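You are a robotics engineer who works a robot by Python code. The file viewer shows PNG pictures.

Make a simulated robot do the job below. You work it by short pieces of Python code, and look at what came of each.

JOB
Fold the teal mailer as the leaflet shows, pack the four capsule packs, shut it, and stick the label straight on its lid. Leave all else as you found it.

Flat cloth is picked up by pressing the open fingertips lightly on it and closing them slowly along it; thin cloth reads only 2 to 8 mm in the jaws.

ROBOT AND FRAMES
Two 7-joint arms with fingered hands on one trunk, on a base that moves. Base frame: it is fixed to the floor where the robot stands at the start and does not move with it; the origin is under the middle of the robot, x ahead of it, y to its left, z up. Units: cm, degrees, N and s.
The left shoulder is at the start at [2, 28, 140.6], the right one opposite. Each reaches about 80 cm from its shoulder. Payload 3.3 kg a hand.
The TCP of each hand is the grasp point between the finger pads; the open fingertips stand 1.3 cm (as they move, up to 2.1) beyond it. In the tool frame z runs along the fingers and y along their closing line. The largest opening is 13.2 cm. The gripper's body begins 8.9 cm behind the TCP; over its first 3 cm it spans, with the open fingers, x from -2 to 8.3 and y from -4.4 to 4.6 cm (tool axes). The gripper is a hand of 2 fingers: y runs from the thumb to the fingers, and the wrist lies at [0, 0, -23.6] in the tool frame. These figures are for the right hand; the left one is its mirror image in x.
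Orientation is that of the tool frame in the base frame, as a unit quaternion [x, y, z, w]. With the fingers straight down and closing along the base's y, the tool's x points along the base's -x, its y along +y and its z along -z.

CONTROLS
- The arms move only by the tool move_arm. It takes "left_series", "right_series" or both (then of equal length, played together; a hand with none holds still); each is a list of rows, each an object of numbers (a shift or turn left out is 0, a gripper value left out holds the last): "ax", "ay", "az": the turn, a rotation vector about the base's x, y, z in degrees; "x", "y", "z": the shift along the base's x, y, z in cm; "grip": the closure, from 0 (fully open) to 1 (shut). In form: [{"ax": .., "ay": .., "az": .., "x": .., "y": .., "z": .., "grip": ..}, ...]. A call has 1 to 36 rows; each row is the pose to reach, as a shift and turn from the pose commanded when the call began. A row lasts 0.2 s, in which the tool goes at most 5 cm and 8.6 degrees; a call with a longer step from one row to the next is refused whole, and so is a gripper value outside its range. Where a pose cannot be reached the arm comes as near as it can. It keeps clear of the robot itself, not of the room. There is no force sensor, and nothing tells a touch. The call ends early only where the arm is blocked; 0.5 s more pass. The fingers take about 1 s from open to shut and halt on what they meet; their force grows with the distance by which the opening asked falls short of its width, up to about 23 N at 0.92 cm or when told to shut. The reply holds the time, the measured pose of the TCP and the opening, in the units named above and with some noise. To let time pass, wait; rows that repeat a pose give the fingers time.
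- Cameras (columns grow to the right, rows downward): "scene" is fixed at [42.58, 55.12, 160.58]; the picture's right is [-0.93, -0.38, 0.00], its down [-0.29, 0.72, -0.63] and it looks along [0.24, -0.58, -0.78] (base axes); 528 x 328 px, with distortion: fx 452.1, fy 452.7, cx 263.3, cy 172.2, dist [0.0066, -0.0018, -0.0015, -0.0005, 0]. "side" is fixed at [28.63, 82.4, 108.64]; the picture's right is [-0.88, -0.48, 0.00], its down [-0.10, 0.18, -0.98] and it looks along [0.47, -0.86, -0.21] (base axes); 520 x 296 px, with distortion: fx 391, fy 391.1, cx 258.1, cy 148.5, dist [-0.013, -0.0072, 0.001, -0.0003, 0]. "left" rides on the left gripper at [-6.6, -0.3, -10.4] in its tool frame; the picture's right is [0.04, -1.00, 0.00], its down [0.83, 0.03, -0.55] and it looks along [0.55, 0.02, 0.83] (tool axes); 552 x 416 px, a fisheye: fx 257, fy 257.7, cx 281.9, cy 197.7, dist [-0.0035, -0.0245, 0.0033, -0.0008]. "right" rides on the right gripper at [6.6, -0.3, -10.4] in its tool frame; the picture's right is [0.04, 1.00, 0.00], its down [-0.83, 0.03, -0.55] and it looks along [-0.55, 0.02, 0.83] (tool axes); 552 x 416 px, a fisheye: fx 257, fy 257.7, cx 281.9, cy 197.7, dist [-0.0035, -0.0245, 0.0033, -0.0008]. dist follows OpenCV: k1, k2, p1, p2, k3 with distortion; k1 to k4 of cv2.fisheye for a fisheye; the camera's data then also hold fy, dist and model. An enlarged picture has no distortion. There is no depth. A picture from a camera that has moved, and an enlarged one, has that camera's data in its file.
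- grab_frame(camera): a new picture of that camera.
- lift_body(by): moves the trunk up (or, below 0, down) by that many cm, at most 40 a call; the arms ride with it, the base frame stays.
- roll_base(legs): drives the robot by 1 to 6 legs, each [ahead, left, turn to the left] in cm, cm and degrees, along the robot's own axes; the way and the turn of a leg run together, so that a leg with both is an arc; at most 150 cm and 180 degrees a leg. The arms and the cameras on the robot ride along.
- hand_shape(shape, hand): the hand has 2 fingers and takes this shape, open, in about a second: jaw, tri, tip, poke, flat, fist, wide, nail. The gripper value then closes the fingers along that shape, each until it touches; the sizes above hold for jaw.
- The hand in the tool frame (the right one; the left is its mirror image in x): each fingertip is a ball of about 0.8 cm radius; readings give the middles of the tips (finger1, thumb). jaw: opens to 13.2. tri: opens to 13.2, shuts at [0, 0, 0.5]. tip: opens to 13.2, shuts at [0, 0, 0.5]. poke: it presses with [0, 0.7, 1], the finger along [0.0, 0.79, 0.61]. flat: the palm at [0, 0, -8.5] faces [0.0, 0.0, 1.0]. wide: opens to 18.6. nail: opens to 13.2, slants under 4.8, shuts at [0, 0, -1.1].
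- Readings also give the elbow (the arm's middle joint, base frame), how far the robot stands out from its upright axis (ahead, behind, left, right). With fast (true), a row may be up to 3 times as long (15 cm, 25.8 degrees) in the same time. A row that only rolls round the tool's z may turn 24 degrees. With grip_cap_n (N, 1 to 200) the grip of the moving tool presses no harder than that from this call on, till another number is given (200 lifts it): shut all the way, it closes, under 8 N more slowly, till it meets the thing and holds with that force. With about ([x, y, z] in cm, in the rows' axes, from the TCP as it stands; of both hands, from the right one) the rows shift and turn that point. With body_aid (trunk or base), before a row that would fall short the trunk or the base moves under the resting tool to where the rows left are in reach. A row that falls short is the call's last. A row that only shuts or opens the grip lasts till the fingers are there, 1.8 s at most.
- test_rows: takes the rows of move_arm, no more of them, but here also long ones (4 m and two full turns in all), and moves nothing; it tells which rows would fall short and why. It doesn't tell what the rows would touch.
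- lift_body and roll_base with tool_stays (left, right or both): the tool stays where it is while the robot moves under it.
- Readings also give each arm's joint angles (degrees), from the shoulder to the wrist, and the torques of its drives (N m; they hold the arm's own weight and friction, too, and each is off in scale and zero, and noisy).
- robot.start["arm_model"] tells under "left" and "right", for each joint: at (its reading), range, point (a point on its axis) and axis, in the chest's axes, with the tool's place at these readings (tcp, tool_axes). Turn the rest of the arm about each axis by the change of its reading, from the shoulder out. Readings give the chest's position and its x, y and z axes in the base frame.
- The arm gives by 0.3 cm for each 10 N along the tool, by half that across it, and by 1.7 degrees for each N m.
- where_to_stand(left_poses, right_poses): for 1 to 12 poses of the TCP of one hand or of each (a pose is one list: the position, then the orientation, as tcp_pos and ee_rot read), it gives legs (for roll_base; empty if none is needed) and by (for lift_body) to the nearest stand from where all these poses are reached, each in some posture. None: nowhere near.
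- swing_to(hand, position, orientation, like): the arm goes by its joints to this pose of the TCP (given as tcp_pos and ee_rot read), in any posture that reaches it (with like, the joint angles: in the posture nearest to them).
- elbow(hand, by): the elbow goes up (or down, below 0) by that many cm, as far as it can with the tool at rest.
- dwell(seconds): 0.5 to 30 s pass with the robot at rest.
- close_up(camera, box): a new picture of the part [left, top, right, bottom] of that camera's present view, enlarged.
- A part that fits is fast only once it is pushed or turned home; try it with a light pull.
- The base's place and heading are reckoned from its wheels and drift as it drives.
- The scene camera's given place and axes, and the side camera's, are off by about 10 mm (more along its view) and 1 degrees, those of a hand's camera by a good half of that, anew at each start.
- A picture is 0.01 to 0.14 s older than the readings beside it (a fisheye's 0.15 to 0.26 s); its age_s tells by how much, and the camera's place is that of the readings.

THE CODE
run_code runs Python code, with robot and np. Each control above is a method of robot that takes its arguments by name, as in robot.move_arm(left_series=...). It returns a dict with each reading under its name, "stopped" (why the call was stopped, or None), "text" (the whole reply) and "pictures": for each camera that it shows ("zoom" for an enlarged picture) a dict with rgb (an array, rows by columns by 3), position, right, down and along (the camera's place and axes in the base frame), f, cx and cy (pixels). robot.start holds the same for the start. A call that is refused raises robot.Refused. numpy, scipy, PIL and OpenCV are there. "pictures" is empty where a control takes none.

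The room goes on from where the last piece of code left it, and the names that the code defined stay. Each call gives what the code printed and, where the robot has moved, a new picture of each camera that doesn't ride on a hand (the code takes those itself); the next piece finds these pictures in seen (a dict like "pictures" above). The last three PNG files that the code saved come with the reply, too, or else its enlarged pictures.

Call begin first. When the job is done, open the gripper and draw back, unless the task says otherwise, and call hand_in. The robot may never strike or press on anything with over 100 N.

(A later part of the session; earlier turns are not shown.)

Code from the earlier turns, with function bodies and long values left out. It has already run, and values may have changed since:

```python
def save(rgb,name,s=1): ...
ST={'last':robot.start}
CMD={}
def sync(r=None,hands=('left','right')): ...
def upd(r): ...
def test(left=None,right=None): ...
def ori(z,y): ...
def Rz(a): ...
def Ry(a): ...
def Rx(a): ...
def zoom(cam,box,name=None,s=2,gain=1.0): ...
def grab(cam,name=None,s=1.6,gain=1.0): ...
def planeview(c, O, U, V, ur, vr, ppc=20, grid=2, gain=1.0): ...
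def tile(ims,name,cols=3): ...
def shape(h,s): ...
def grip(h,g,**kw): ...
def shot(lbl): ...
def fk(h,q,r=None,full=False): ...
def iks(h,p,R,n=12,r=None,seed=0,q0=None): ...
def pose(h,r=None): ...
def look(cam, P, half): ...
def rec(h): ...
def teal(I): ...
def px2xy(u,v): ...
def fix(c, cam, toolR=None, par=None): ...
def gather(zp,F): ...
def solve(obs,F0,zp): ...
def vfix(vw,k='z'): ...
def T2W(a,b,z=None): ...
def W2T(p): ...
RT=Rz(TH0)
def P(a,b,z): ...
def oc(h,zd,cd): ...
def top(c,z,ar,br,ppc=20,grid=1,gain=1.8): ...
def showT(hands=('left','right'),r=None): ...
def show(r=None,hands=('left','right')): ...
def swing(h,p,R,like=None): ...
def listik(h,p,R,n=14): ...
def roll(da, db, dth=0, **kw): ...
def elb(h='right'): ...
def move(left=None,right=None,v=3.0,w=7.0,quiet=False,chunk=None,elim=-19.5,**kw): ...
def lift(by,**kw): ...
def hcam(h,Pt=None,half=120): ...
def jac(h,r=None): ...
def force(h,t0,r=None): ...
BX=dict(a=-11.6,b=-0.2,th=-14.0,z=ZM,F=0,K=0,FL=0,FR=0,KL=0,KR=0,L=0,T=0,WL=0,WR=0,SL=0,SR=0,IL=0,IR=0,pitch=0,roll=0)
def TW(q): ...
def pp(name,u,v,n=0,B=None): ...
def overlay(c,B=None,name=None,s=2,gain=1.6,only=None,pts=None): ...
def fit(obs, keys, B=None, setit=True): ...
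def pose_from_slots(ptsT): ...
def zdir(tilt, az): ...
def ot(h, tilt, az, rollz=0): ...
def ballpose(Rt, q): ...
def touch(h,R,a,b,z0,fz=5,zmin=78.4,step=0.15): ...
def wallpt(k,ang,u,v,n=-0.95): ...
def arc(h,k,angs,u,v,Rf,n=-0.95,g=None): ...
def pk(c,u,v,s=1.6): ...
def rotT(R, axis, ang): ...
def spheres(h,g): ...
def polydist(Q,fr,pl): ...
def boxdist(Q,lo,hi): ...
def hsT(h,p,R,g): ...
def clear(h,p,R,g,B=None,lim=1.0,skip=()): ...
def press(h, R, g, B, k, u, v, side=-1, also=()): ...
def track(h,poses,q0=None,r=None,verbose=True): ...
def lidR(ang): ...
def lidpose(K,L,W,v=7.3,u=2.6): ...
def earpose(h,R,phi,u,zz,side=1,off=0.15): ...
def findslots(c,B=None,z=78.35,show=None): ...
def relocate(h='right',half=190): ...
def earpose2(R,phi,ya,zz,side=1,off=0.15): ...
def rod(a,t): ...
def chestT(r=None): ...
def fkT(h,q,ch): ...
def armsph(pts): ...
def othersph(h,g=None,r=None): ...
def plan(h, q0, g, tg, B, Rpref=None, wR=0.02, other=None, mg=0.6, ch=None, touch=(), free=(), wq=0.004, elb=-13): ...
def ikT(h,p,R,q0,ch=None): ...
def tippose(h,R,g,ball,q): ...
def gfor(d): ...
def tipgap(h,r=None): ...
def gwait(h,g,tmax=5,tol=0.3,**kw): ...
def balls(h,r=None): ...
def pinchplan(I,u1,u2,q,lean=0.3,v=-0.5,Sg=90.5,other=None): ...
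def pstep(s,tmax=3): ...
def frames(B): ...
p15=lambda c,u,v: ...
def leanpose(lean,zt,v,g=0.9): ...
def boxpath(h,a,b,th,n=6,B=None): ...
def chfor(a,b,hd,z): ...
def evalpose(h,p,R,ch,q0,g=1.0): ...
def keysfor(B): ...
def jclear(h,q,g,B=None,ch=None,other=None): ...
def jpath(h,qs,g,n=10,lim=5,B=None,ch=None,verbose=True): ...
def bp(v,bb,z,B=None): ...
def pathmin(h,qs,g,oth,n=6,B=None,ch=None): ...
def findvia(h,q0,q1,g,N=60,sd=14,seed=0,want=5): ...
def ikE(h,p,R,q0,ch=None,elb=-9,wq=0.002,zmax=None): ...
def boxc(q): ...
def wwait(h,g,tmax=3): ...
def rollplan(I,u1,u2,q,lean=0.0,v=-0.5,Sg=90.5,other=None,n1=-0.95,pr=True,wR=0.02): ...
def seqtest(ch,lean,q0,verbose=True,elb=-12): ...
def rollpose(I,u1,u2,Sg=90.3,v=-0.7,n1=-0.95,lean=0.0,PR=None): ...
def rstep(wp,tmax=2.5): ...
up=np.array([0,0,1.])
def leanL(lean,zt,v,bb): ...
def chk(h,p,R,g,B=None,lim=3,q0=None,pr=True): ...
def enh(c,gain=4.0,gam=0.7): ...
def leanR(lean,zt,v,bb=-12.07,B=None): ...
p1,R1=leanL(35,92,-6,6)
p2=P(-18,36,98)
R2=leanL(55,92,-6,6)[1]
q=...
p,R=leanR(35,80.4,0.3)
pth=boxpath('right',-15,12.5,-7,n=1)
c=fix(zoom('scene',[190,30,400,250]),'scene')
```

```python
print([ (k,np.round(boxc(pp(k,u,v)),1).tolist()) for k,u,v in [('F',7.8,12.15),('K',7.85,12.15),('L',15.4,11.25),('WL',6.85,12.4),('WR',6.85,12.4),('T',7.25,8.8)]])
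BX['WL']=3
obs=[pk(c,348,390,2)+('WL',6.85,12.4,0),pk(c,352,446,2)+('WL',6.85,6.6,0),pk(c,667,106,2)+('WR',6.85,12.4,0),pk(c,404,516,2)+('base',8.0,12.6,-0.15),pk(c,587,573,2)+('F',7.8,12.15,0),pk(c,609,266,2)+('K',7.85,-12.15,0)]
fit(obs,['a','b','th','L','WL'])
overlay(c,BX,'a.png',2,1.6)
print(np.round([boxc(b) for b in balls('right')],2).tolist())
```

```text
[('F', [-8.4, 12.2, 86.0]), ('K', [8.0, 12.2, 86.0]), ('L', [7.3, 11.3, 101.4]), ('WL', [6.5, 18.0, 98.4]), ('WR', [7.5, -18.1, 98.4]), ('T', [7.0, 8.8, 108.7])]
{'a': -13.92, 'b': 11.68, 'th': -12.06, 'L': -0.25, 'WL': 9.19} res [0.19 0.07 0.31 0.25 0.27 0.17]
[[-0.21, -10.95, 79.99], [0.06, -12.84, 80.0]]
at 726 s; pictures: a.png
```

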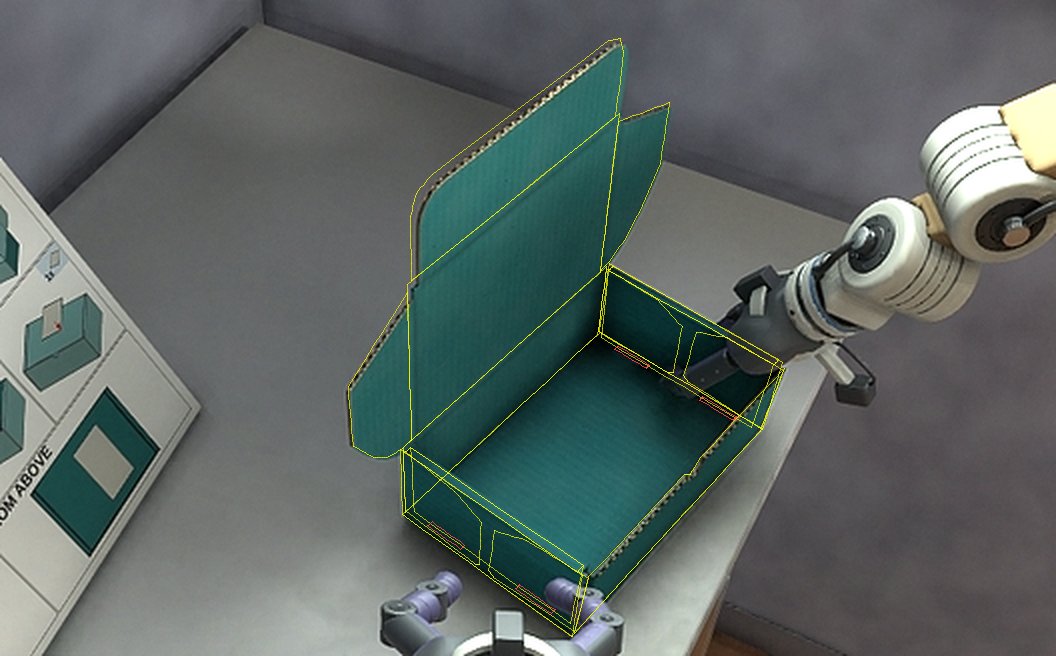

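```python
BX.update(L=1,WL=5,a=-13.87,b=11.9)
gwait('right',0.85,tmax=1.5); upd(robot.dwell(seconds=0.5)); sync()
p,R=leanR(42,80.1,0.6,bb=-12.12); move(right=[(p,R,0.85)],v=0.4,w=2.5)
grip('right',1.0,grip_cap_n=10); upd(robot.dwell(seconds=1.0))
tR=np.array(ST['last']['right_joint torques']); pR0=CMD['right'][0].copy(); dvecR=0.3*Rz(BX['th']).apply([1,0,0])-[0,0,1]; dvR=RT.apply(dvecR)
z0=zoom('scene',[300,110,400,200]); 
k=0
while k<2.0:
    k+=0.2; move(right=[(pR0+k*dvR,None,None)],v=0.3,quiet=True); f=force('right',tR); print('%.1f'%k,f,np.round([boxc(b) for b in balls('right')],2).tolist())
    if np.linalg.norm(f)>28 or balls('right')[:,2].min()<79.25: break
z1=zoom('scene',[300,110,400,200]); save(enh(z0,2.5,0.9),'a.png',1.6); save(enh(z1,2.5,0.9),'b.png',1.6)
```

```text
g 0.85 gap 3.43 want 3.56 after 0.0 s [[0.02, 1.69, 0.51], [0.05, -1.74, 0.33]]
right T [-16.16   0.4   80.39] err [-0.03  0.41 -0.07] rerr 0.3 z [ 0.65 -0.13 -0.74] open 2.14 elb [-48.  -6. 117.] q [72, 13, -123, 70, -15, -33, 33]
0.2 [ 4.   -0.12 -6.25] [[0.64, -11.05, 80.1], [0.77, -13.09, 80.05]]
0.4 [ 4.85 -0.6  -9.19] [[0.66, -11.05, 80.06], [0.79, -13.09, 80.01]]
0.6 [  5.59  -0.8  -13.08] [[0.61, -11.05, 80.17], [0.73, -13.09, 80.12]]
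0.8 [  6.03  -0.19 -14.49] [[0.78, -11.06, 79.96], [0.9, -13.1, 79.91]]
1.0 [  8.2   -0.16 -20.21] [[0.75, -11.0, 79.88], [0.96, -13.03, 79.8]]
1.2 [ 10.03  -0.35 -22.72] [[0.76, -11.02, 79.85], [0.96, -13.05, 79.76]]
1.4 [ 12.07  -0.26 -25.94] [[0.99, -11.07, 79.72], [1.19, -13.1, 79.63]]
at 734 s; pictures: scene, side, a.png, b.png
```

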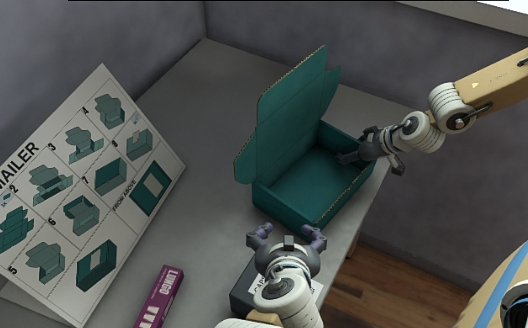

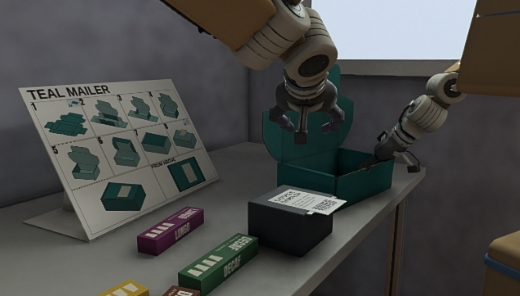

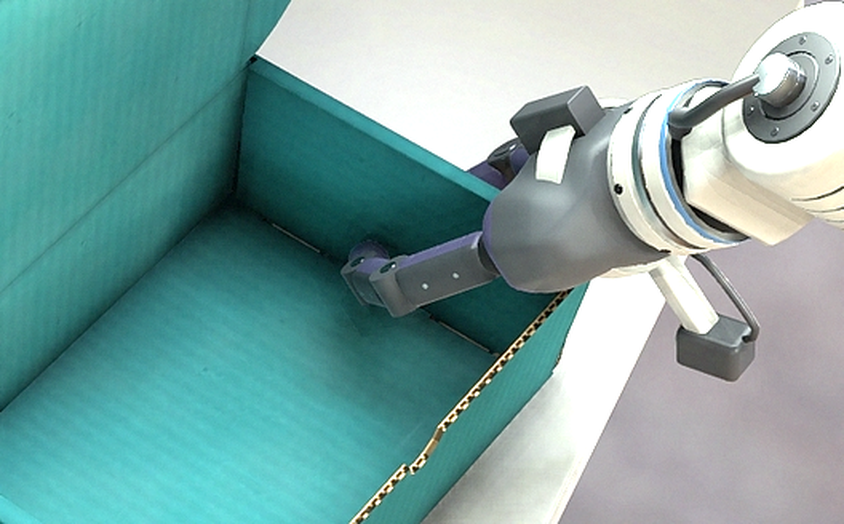

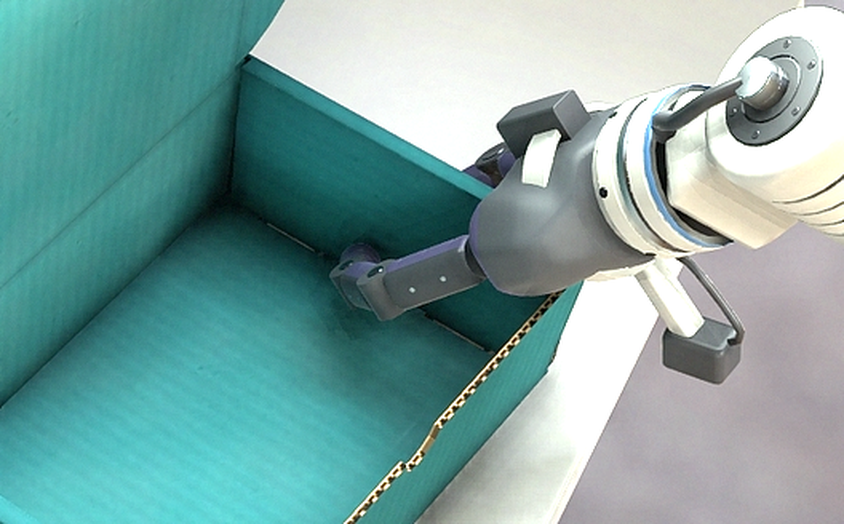

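```python
A=RT.apply(Rz(BX['th']).apply([1,0,0]))
move(right=[(CMD['right'][0]+0.55*up-0.15*A,None,None)],v=0.3,quiet=True,grip_cap_n=18); print(force('right',tR),np.round([boxc(b) for b in balls('right')],2).tolist())
sync(hands=['left'])
Rw=ot('left',72,-92,90); print(Rw.apply([0,1,0]),RT.inv().apply(Rw.apply([-1,0,0])))
Rw2=ot('left',72,-92,-90); print(Rw2.apply([0,1,0]),RT.inv().apply(Rw2.apply([-1,0,0])))
for R in (Rw,Rw2):
    q=np.array(ST['last']['left_joint angles'])
    for w,u in [(5,9),(5,6),(60,5.7),(126,5)]:
        B=dict(BX,WL=w); p=ballpose(R,pp('WL',u,9,-1.1,B)); q,e,o=chk('left',p,R,1.0,B,q0=q)
```

```text
[  3.22  -0.75 -12.56] [[0.95, -11.08, 79.75], [1.16, -13.11, 79.67]]
[-0.04 -0.31  0.95] [-1.    0.03  0.  ]
[ 0.04  0.31 -0.95] [ 1.   -0.03 -0.  ]
   [-1.5 30.5 95.2] q [58, 42, -81, 57, -17, 44, 51] e 0.00 elb [-20.  67. 116.] {'WL': 'finT 1.3'}
   [-1.9 27.5 95.2] q [59, 38, -81, 56, -17, 42, 52] e 0.00 elb [-19.  65. 115.] {'WL': 'fin2 0.0'}
   [-7.2 26.3 95.2] q [54, 44, -79, 75, -13, 29, 53] e 0.00 elb [-21.  68. 114.] {'WL': 'finT 0.0'}
   [-8.8 20.7 95.2] q [55, 37, -79, 73, -13, 23, 54] e 0.00 elb [-20.  64. 113.] {'WL': 'finT -0.0'}
   [-1.5 30.5 95.2] q [70, 39, -123, 53, 32, 43, -91] e 0.01 elb [-18.  65. 118.] {'WL': 'thuT 1.4'}
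   [-1.9 27.5 95.2] q [70, 35, -122, 53, 31, 40, -91] e 0.00 elb [-18.  63. 118.] {'WL': 'thu2 0.0'}
   [-7.2 26.3 95.2] q [75, 40, -128, 73, 29, 26, -98] e 0.00 elb [-18.  65. 120.] {'WL': 'thuT 0.1'}
   [-8.8 20.7 95.2] q [75, 32, -126, 72, 27, 20, -97] e 0.00 elb [-17.  61. 119.] {'WL': 'thuT 0.0'}
at 735 s; pictures: scene, side
```

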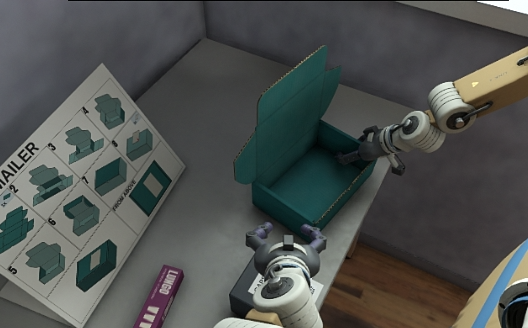

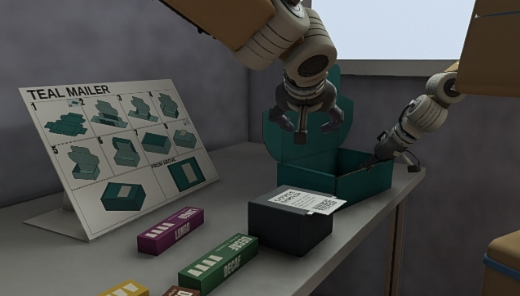

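```python
pa=P(-10,37,97); Ra=ot('left',65,-80,120); chk('left',pa,Ra,1.0); pb=P(-3,34.5,95.5); chk('left',pb,Rw,1.0)
move(left=[(pa,Ra,1.0),(pb,Rw,1.0)],v=2,w=7)
cl=hcam('left'); overlay(cl,name='a.png',s=1.8,gain=1.5)
c=fix(zoom('scene',[190,30,400,250]),'scene'); overlay(c,BX,'b.png',2,1.6)
```

```text
[-10.  37.  97.] q [65, 69, -102, 107, 2, 9, 34] e 0.00 elb [-24.  79. 122.] {}
   [-3.  34.5 95.5] q [56, 51, -82, 66, -14, 44, 52] e 0.00 elb [-21.  71. 116.] {}
left T [-3.01 34.6  95.64] err [-0.01  0.1   0.14] rerr 0.5 z [-0.03 -0.95 -0.31] open 0.0 elb [-20.  71. 118.] q [62, 52, -98, 69, 3, 44, 64]
at 739 s; pictures: scene, side, a.png, b.png
```

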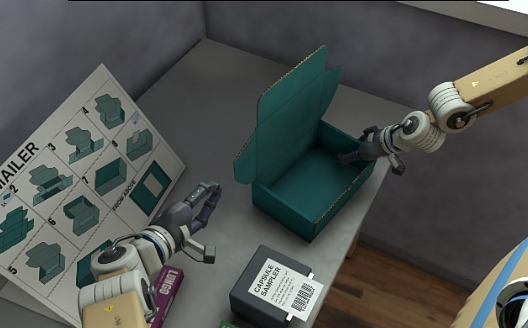

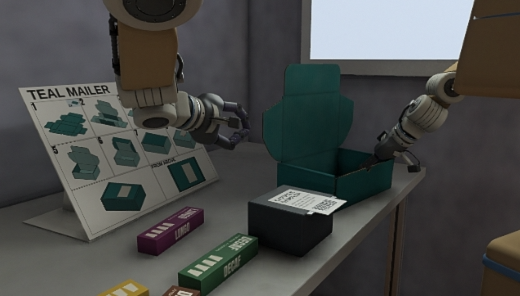

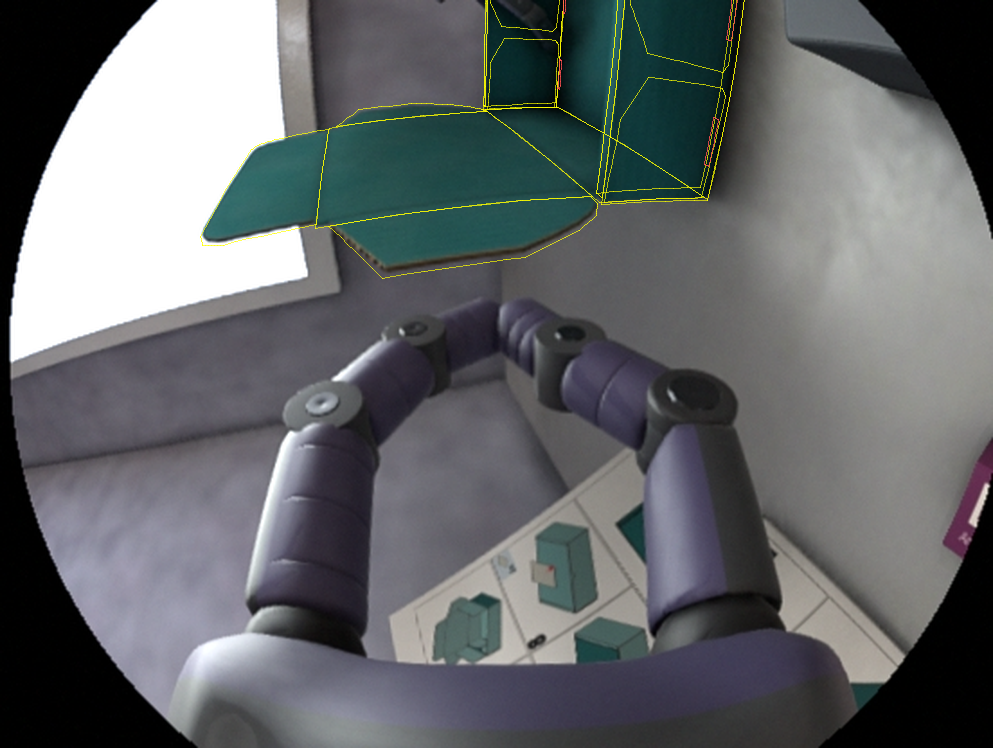

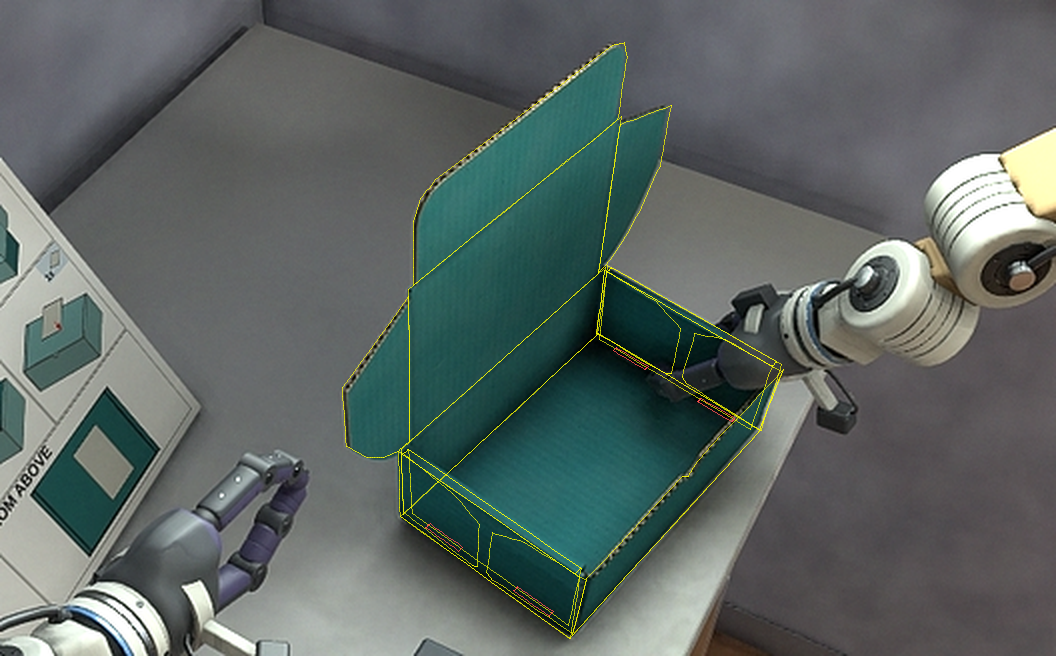

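```python
def wingwp(k,R,w,u,v=8.5,n=-0.95): return (ballpose(R,pp(k,u,v,n,dict(BX,**{k:w}))),R,1.0)
move(left=[wingwp('WL',Rw,5,9.5,n=-1.9),wingwp('WL',Rw,5,6.0,n=-1.7)],v=1.0,quiet=True)
move(left=[wingwp('WL',Rw,w,u) for w,u in [(10,6.0),(20,5.9),(30,5.7),(40,5.5),(50,5.3),(60,5.15),(70,5.0)]],v=0.5)
cl=hcam('left'); overlay(cl,dict(BX,WL=70),name='a.png',s=1.6,gain=1.5)
c=fix(zoom('scene',[190,30,400,250]),'scene'); overlay(c,dict(BX,WL=70),'b.png',1.8,1.6)
```

```text
left T [-7.54 25.22 94.66] err [-0.07  0.06  0.  ] rerr 0.5 z [-0.03 -0.95 -0.31] open 0.0 elb [-19.  67. 117.] q [62, 44, -99, 77, 4, 27, 64]
at 745 s; pictures: scene, side, a.png, b.png
```

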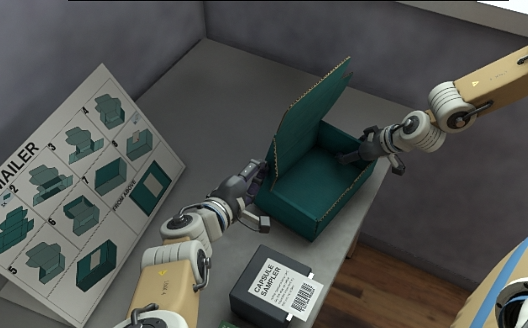

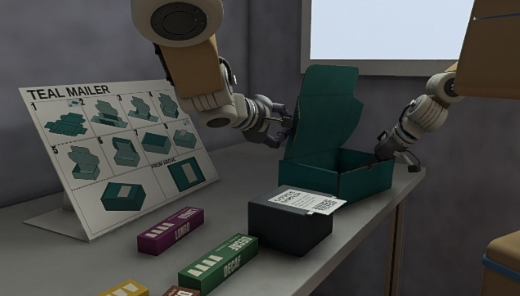

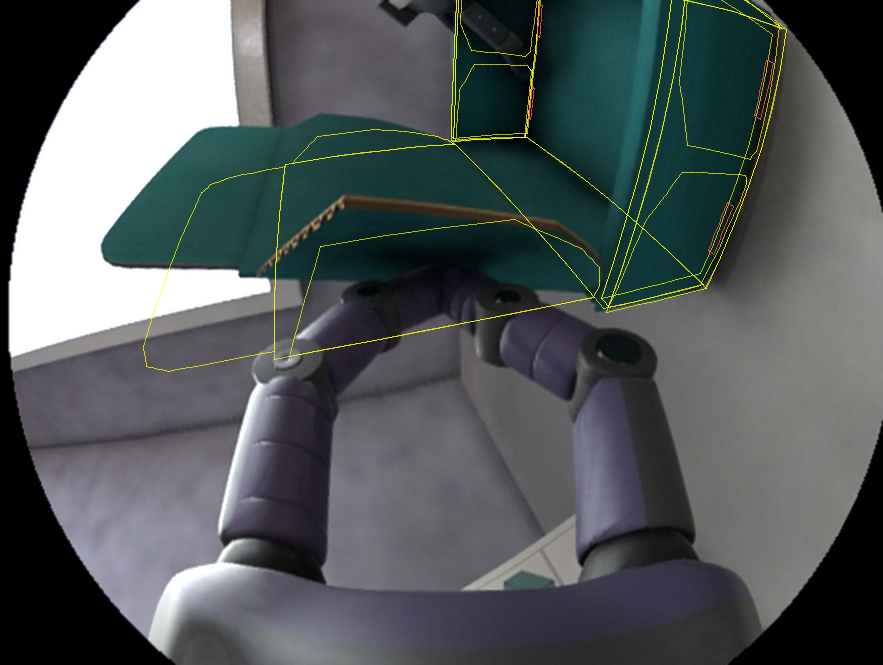

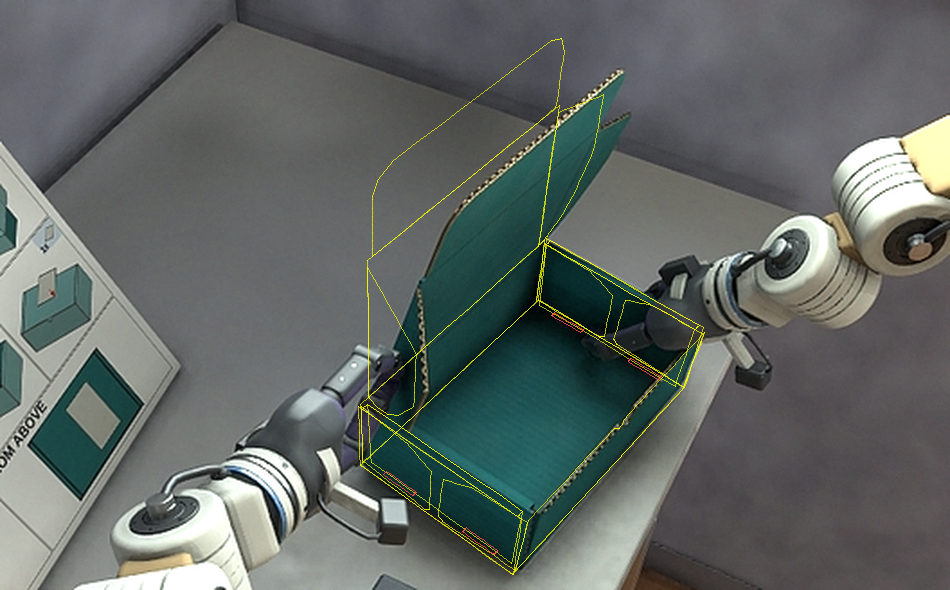

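```python
def bw(R,a,b,z): return (ballpose(R,W2T(bp(a,b,z))),R,1.0)
print(np.round([boxc(b) for b in balls('left')],2).tolist())
move(left=[bw(Rw,2.0,13.2,94.4),bw(Rw,1.7,12.2,94.3),bw(Rw,1.8,11.3,94.3),bw(Rw,2.1,10.6,94.3)],v=0.4)
cl=hcam('left'); overlay(cl,dict(BX,WL=105,L=5),name='a.png',s=1.6,gain=1.5)
c=fix(zoom('scene',[190,30,400,250]),'scene'); overlay(c,dict(BX,WL=105,L=5),'b.png',1.8,1.6)
```

```text
[[3.55, 13.62, 95.17], [3.46, 14.13, 94.31]]
left T [-9.84 22.37 94.57] err [-0.25  0.09  0.12] rerr 0.5 z [-0.03 -0.95 -0.31] open 0.0 elb [-19.  66. 116.] q [61, 41, -98, 80, 4, 22, 64]
at 749 s; pictures: scene, side, a.png, b.png
```

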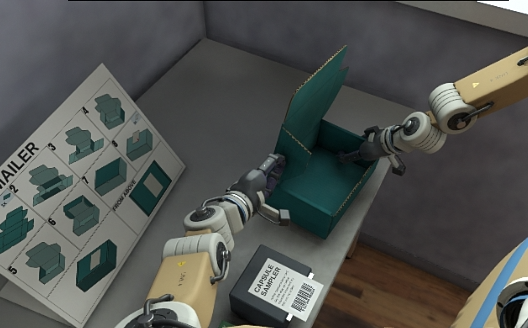

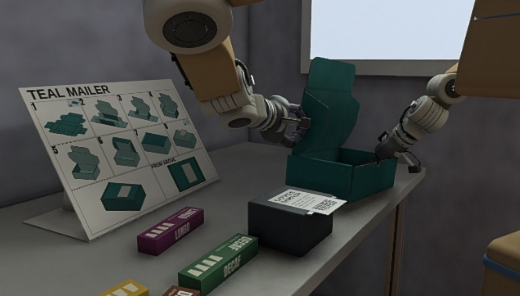

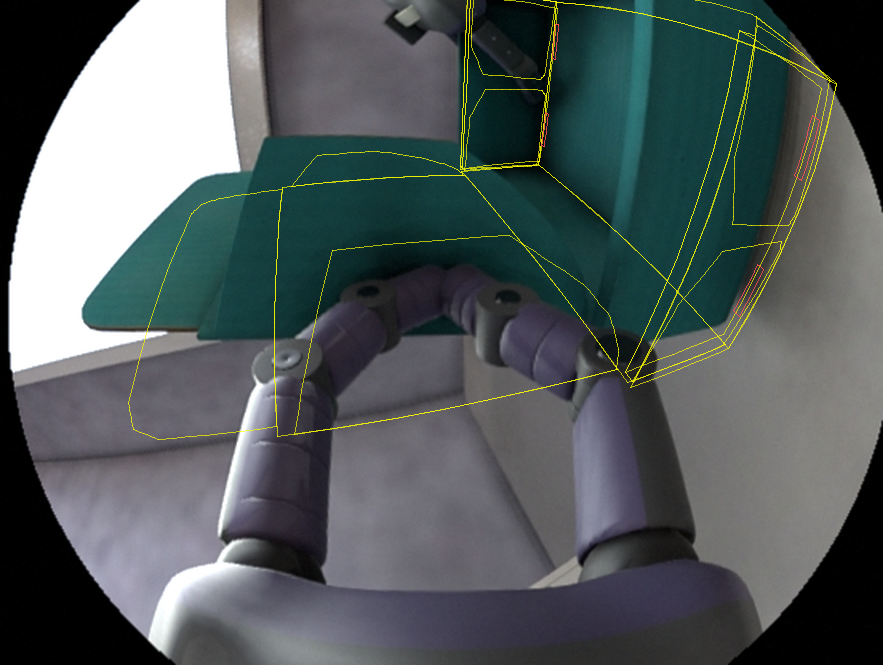

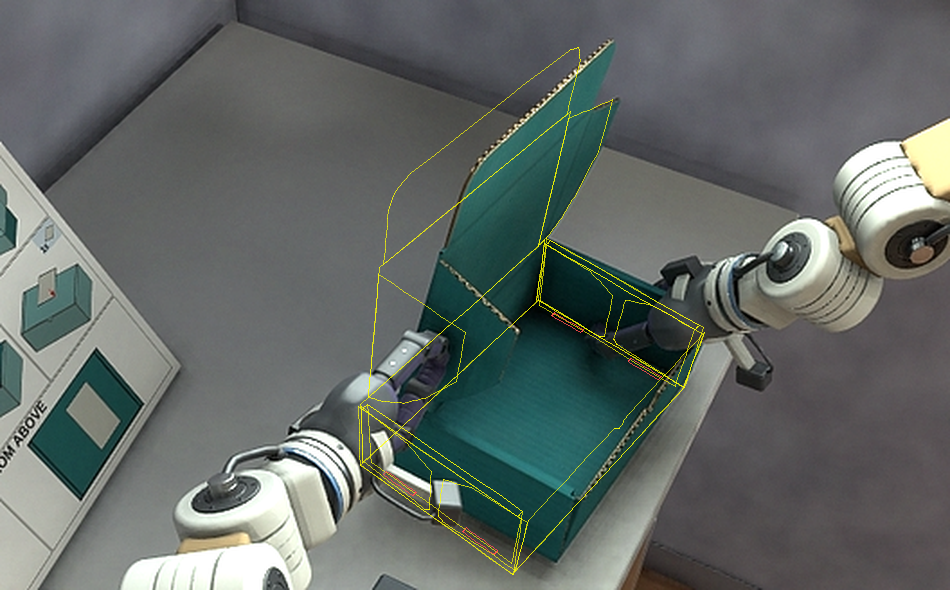

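```python
z0=zoom('side',[270,50,430,220]); save(enh(z0,2.2,0.9),'c.png',1.5)
move(left=[bw(Rw,1.8,12.2,94.3),bw(Rw,2.0,15,94.3),bw(Rw,2.0,19,94.5)],v=0.6)
cl=hcam('left'); overlay(cl,dict(BX,WL=65,L=5),name='a.png',s=1.6,gain=1.5)
c=fix(zoom('scene',[190,30,400,250]),'scene'); overlay(c,dict(BX,WL=65,L=5),'b.png',2,1.6); print(force('right',tR))
```

```text
left T [-8.01 30.6  94.73] err [-0.08  0.08  0.08] rerr 0.5 z [-0.03 -0.95 -0.31] open 0.0 elb [-20.  72. 117.] q [60, 53, -97, 82, 4, 30, 62]
[  3.24   2.53 -11.17]
at 753 s; pictures: scene, side, c.png, a.png, b.png
```

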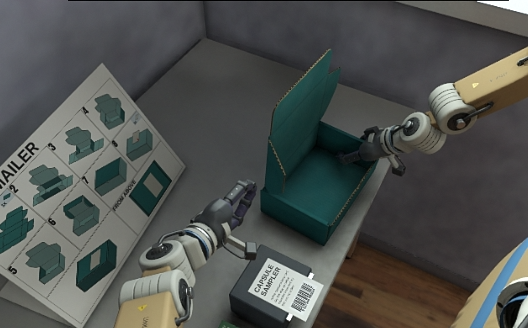

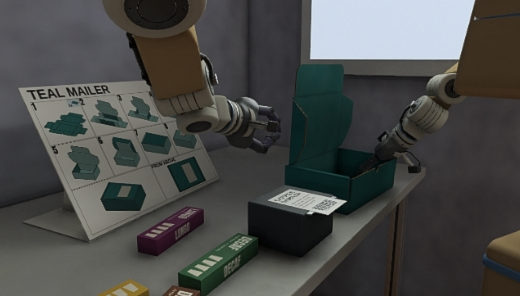

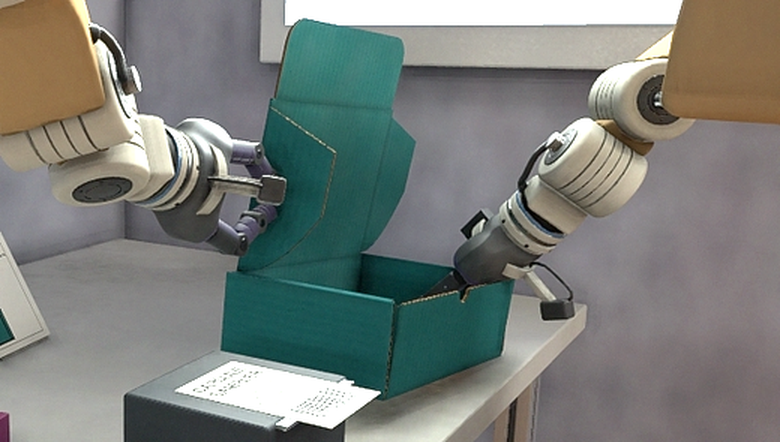

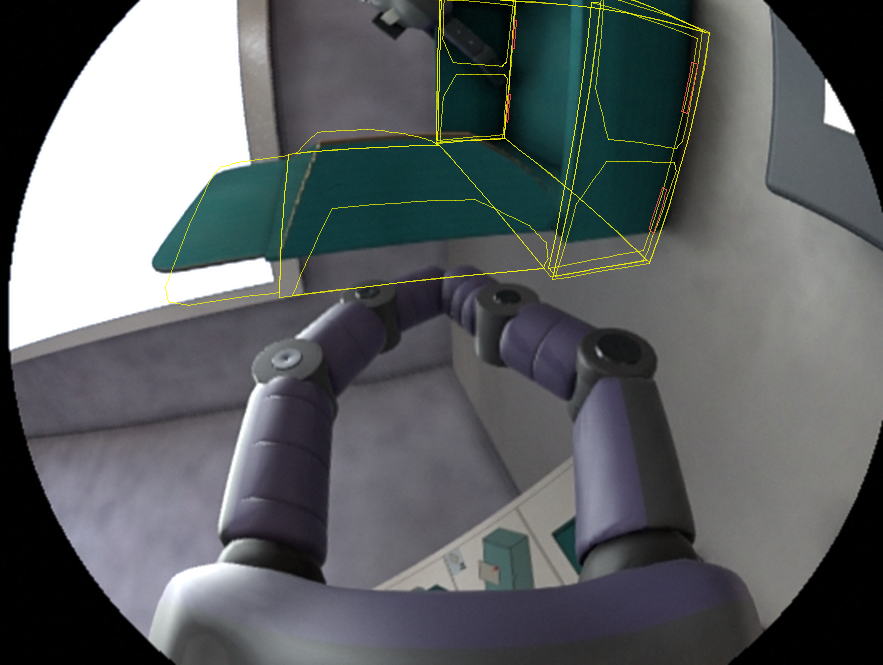

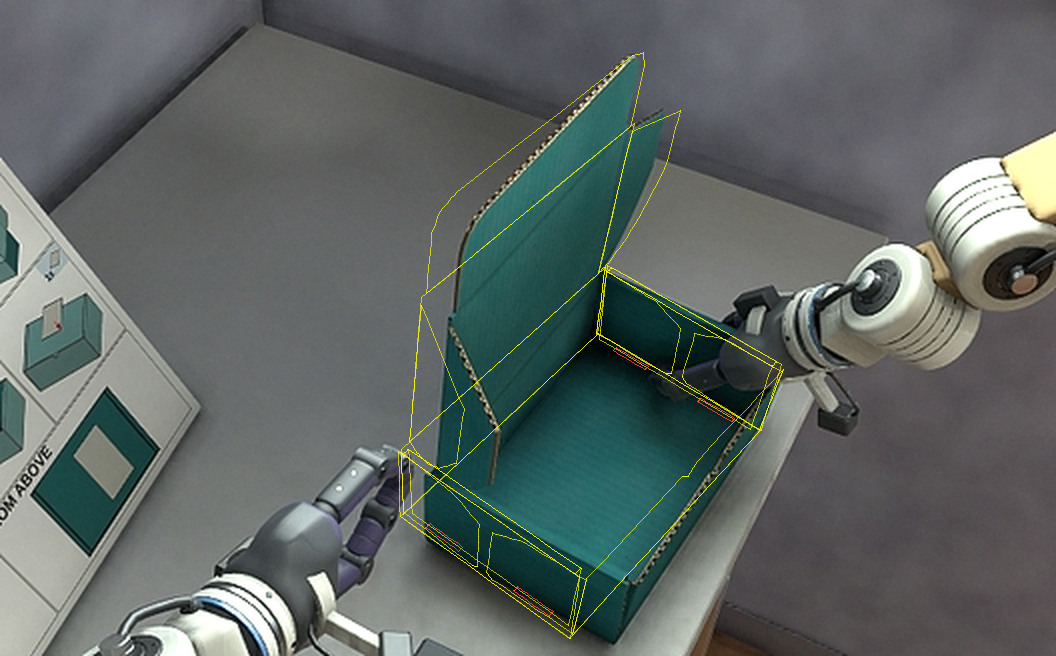

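```python
BX.update(WL=60,L=3)
obs=[pk(c,451,315,2)+('L',15.4,11.25,0),pk(c,498,429,2)+('WL',6.85,12.4,0),pk(c,492,483,2)+('WL',6.85,6.6,0),pk(c,662,110,2)+('WR',6.85,12.4,0),pk(c,425,539,2)+('base',8.0,12.6,-0.15),pk(c,614,645,2)+('base',-8.0,12.6,-0.15),pk(c,632,584,2)+('F',7.8,12.15,0),pk(c,607,266,2)+('K',7.85,-12.15,0)]
fit(obs,['a','b','th','L','WL'])
overlay(c,BX,'b.png',2,1.6); overlay(cl,BX,name='a.png',s=1.6,gain=1.5)
print(np.round([boxc(b) for b in balls('right')],2).tolist())
def vpose(h,k,w,uw,ul,v,B=None,tilt=0,wingfinger='fin'):
    # one ball on the wing's outer face, the other on the lid's outer face
    B=dict(B or BX,**{k:w}); sg=1 if k=='WL' else -1
    t1=pp(k,uw,v,-0.95,B); t2=pp('L',v,sg*(11.25-ul),-0.95,B); o,U,V,N=frames(B)[k]
    y=(t1-t2)/np.linalg.norm(t1-t2); g=gfor(np.linalg.norm(t1-t2)); zd=np.cross(V,y); zd=zd if zd@((t1+t2)/2-(o+v*V))>0 else -zd
    zd=np.cos(np.radians(tilt))*zd-np.sin(np.radians(tilt))*V
    R=RT*ori(zd,y if wingfinger=='fin' else -y); return (ballpose(R,(t1+t2)/2),R,g),B
for wf in ('fin','thu'):
    q=np.array(ST['last']['left_joint angles']); print(wf)
    for w,uw,ul in [(60,5,3),(80,5,3.5),(100,5,4),(126,5,4.5)]:
        wp,B=vpose('left','WL',w,uw,ul,9,tilt=20,wingfinger=wf); z=RT.inv().apply(wp[1].apply([0,0,1])); print(w,'g %.2f az %.0f'%(wp[2],np.degrees(np.arctan2(z[1],z[0]))),end=''); q,e,o=chk('left',*wp,B,q0=q,lim=2)
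```

```text
{'a': -15.23, 'b': 11.46, 'th': -5.39, 'L': 3.99, 'WL': 61.0} res [0.08 0.14 0.15 0.45 0.07 0.12 0.19 0.47]
[[0.64, -10.92, 79.67], [0.57, -12.77, 79.61]]
fin
60 g 0.52 az -147   [-7.8 22.5 95.1] q [74, 7, -124, 12, 0, 90, -36] e 6.24 elb [-20.  49. 118.] {'L': 'thu2 -0.9', 'T': 'thu1 1.9', 'WL': 'thu2 -0.9'}
80 g 0.53 az -137   [-8.4 21.6 95.1] q [71, 8, -119, 12, 0, 87, -32] e 4.09 elb [-20.  49. 117.] {'L': 'thu2 -0.9', 'WL': 'thu2 0.1'}
100 g 0.57 az -128   [-8.7 20.5 95.1] q [70, 8, -115, 12, 0, 82, -30] e 2.26 elb [-21.  49. 116.] {'L': 'thuT -0.9', 'WL': 'finT 0.4'}
126 g 0.66 az -117   [-8.7 19.2 95.1] q [68, 8, -110, 13, 0, 76, -28] e 0.15 elb [-21.  49. 115.] {'L': 'thuT -0.0', 'WL': 'finT 0.0'}
thu
60 g 0.52 az -147   [-7.8 22.5 95.1] q [74, 7, -124, 12, 0, 90, 144] e 6.25 elb [-20.  49. 118.] {'L': 'fin2 -0.9', 'T': 'fin1 1.9', 'WL': 'fin1 -0.2'}
80 g 0.53 az -137   [-8.4 21.6 95.1] q [71, 8, -119, 12, 0, 87, 148] e 4.10 elb [-20.  49. 117.] {'L': 'fin2 -0.9', 'WL': 'thuT 0.2'}
100 g 0.57 az -128   [-8.7 20.5 95.1] q [70, 8, -115, 12, 0, 82, 150] e 2.27 elb [-21.  49. 116.] {'L': 'finT -0.8', 'WL': 'thuT 0.4'}
126 g 0.66 az -117   [-8.7 19.2 95.1] q [68, 8, -110, 13, 0, 76, 152] e 0.16 elb [-21.  49. 115.] {'L': 'finT -0.1', 'WL': 'thuT 0.1'}
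at 753 s; pictures: b.png, a.png
```

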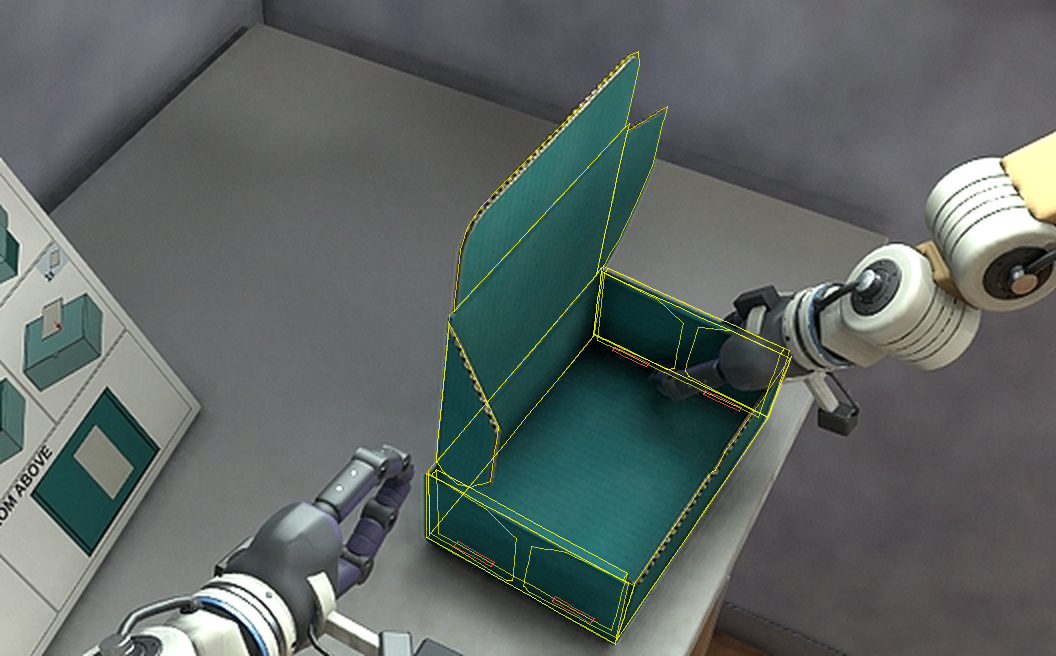

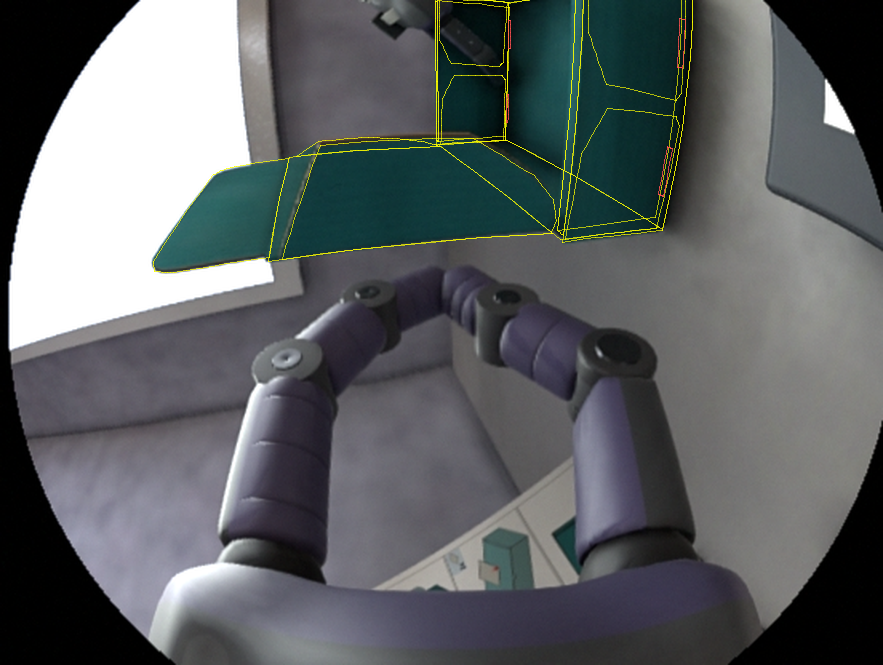

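```python
q=np.array(ST['last']['left_joint angles']); VP=[]
for w,uw,ul in [(61,5.8,1.6),(75,5.8,2.0),(90,5.7,2.6),(105,5.6,3.4),(118,5.5,4.0),(127,5.5,4.3)]:
    wp,B=vpose('left','WL',w,uw,ul,8.8,tilt=32); z=RT.inv().apply(wp[1].apply([0,0,1])); print(w,'g %.2f az %.0f'%(wp[2],np.degrees(np.arctan2(z[1],z[0]))),end=''); q,e,o=chk('left',*wp,B,q0=q,lim=2); VP.append(wp)
```

```text
61 g 0.54 az -137   [-8.2 23.4 95. ] q [75, 7, -130, 12, 0, 86, -31] e 2.18 elb [-20.  49. 118.] {'L': 'thuT -0.9', 'WL': 'finT -0.4'}
75 g 0.53 az -129   [-8.6 22.7 95. ] q [74, 7, -126, 12, 0, 83, -28] e 0.47 elb [-20.  49. 118.] {'L': 'thuT -0.2', 'WL': 'finT -0.0'}
90 g 0.55 az -121   [-9.  21.7 95. ] q [79, 16, -124, 36, -1, 65, -26] e 0.00 elb [-18.  53. 121.] {'L': 'thuT 0.0', 'WL': 'finT -0.0'}
105 g 0.57 az -117   [-9.1 20.6 95. ] q [81, 19, -122, 45, -2, 56, -24] e 0.00 elb [-17.  54. 121.] {'L': 'thuT 0.0', 'WL': 'finT -0.0'}
118 g 0.62 az -113   [-9.  19.7 95. ] q [81, 21, -121, 50, -2, 49, -23] e 0.00 elb [-17.  55. 122.] {'L': 'thuT 0.0', 'WL': 'finT -0.0'}
127 g 0.65 az -110   [-8.9 19.1 95. ] q [81, 22, -120, 54, -3, 44, -21] e 0.00 elb [-17.  56. 122.] {'L': 'thuT 0.0', 'WL': 'finT -0.0'}
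at 753 s; pictures: none, as the robot has not moved
```

```python
p90,R90,g90=VP[2]; zt=R90.apply([0,0,1]); zh=zt*[1,1,0]; zh/=np.linalg.norm(zh)
pre1=(p90-9*zh-1.5*A,ot('left',60,-108,170),g90); pre2=(p90-5.5*zh,R90,g90)
mid=(P(-7,32,95),ot('left',66,-98,130),0.8)
for wp in (mid,pre1,pre2): chk('left',*wp)
print(R90.inv()*pre1[1]).magnitude() if False else None
print(np.degrees((R90.inv()*pre1[1]).magnitude()))
test(left=[mid,pre1,pre2]+VP[2:]);
```

```text
[-7. 32. 95.] q [74, 50, -112, 76, 3, 38, 26] e 0.00 elb [-19.  70. 120.] {}
   [-5.7 29.7 95. ] q [82, 36, -130, 58, 14, 51, -3] e 0.00 elb [-17.  63. 122.] {}
   [-6.1 26.4 95. ] q [75, 17, -128, 22, 16, 77, -14] e 0.01 elb [-18.  54. 118.] {'WL': 'finT 2.6', 'leaflet': 'wrist 1.6'}
24.001162471253817
every row is in reach
left fingertips at the last pose, as now bent (base frame): [[61.0, 0.0, 94.7], [61.9, -0.3, 94.8]]
at 753 s; pictures: scene, side
```

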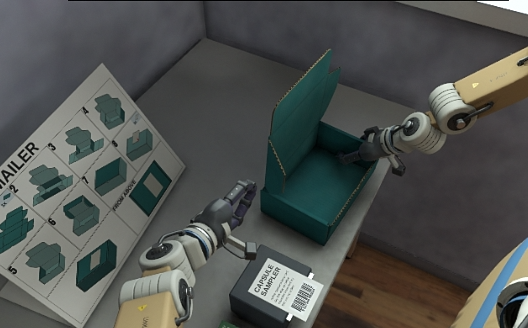

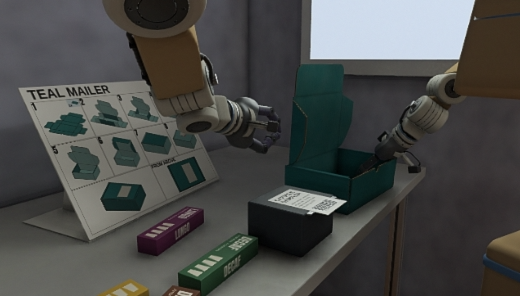

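```python
pre2=(p90-5.5*zh-0.6*A,Rz(7)*R90,g90); chk('left',*pre2)
move(left=[mid,pre1],v=1.5,w=7,quiet=True); gwait('left',g90)
move(left=[pre2,VP[2]],v=0.6,w=3)
c=fix(zoom('scene',[190,30,400,250]),'scene'); overlay(c,dict(BX,WL=90),'a.png',1.6,1.6)
move(left=VP[3:],v=0.4,w=2); gwait('left',VP[-1][2],tmax=2)
c=fix(zoom('scene',[190,30,400,250]),'scene'); overlay(c,dict(BX,WL=127),'b.png',2,1.6)
```

```text
[-6.7 26.5 95. ] q [83, 27, -131, 50, 11, 56, -17] e 0.00 elb [-17.  58. 122.] {'WL': 'finT 1.9'}
   g 0.55 gap 7.53 want 7.54 after 0.0 s [[-0.01, 3.76, 0.49], [0.05, -3.77, 0.5]]
left T [-9.01 21.8  94.93] err [-0.05  0.1  -0.02] rerr 0.5 z [-0.44 -0.71 -0.55] open 5.92 elb [-18.  53. 121.] q [80, 18, -128, 40, 8, 63, -18]
left T [-9.03 19.35 95.14] err [-0.12  0.23  0.17] rerr 0.4 z [-0.29 -0.79 -0.54] open 4.23 elb [-17.  56. 123.] q [84, 23, -127, 57, 6, 42, -15]
   g 0.65 gap 5.91 want 6.17 after 0.0 s [[-0.02, 2.89, 0.45], [-0.05, -3.02, 0.49]]
at 764 s; pictures: scene, side, a.png, b.png
```

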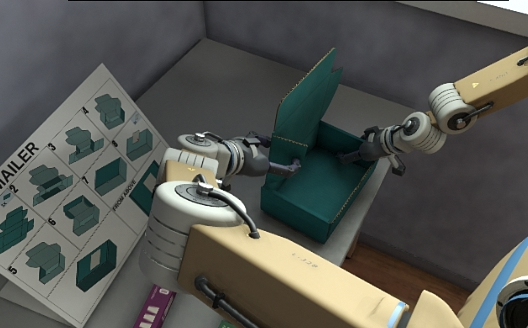

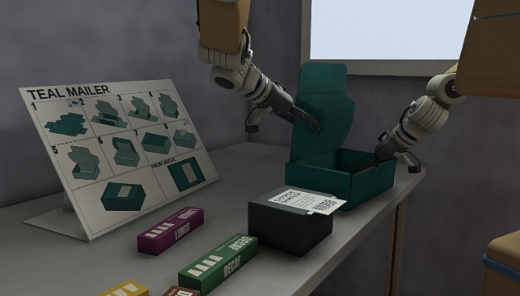

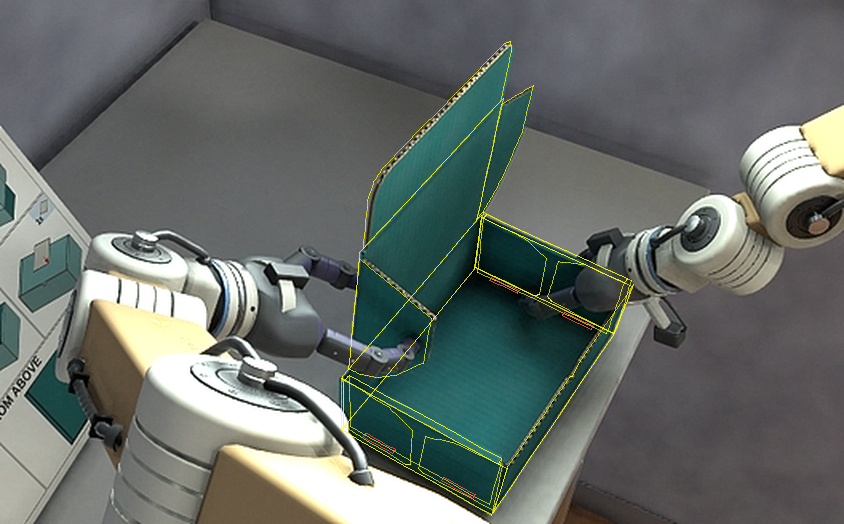

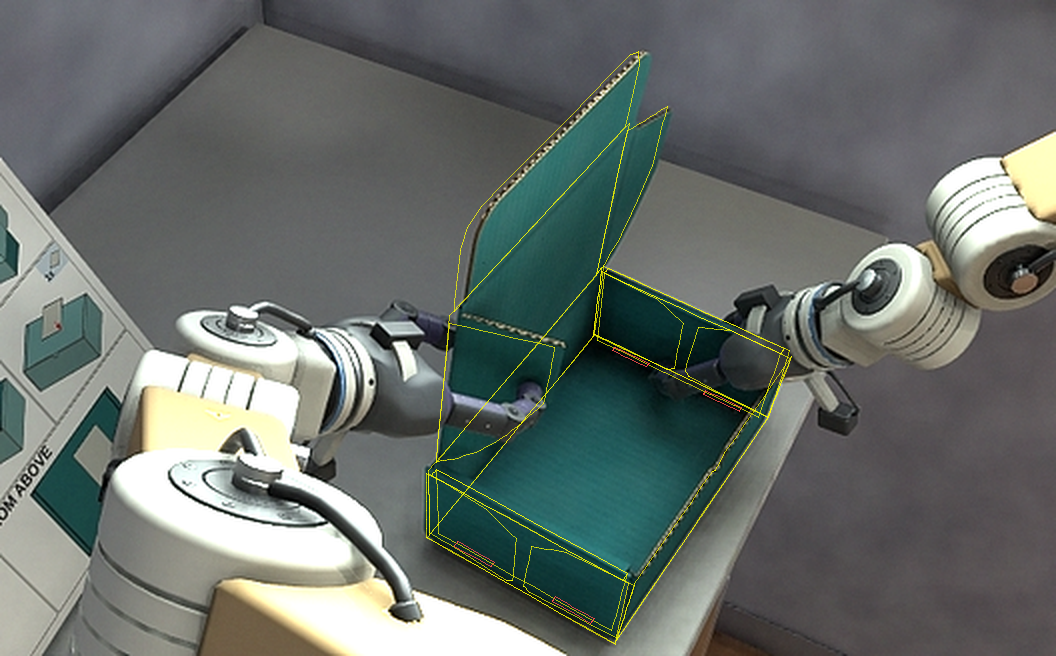

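```python
move(left=[VP[4],VP[3],VP[2],pre2,pre1],v=0.8,w=3)
c=fix(zoom('scene',[190,30,400,250]),'scene'); overlay(c,dict(BX,WL=85),'b.png',2,1.6)
cl=hcam('left'); overlay(cl,dict(BX,WL=85),name='a.png',s=1.6,gain=1.5)
```

```text
left T [-5.97 29.82 94.95] err [-0.25  0.13 -0.  ] rerr 0.4 z [-0.27 -0.82 -0.5 ] open 5.95 elb [-17.  63. 122.] q [81, 38, -124, 61, 5, 51, -10]
at 769 s; pictures: scene, side, b.png, a.png
```

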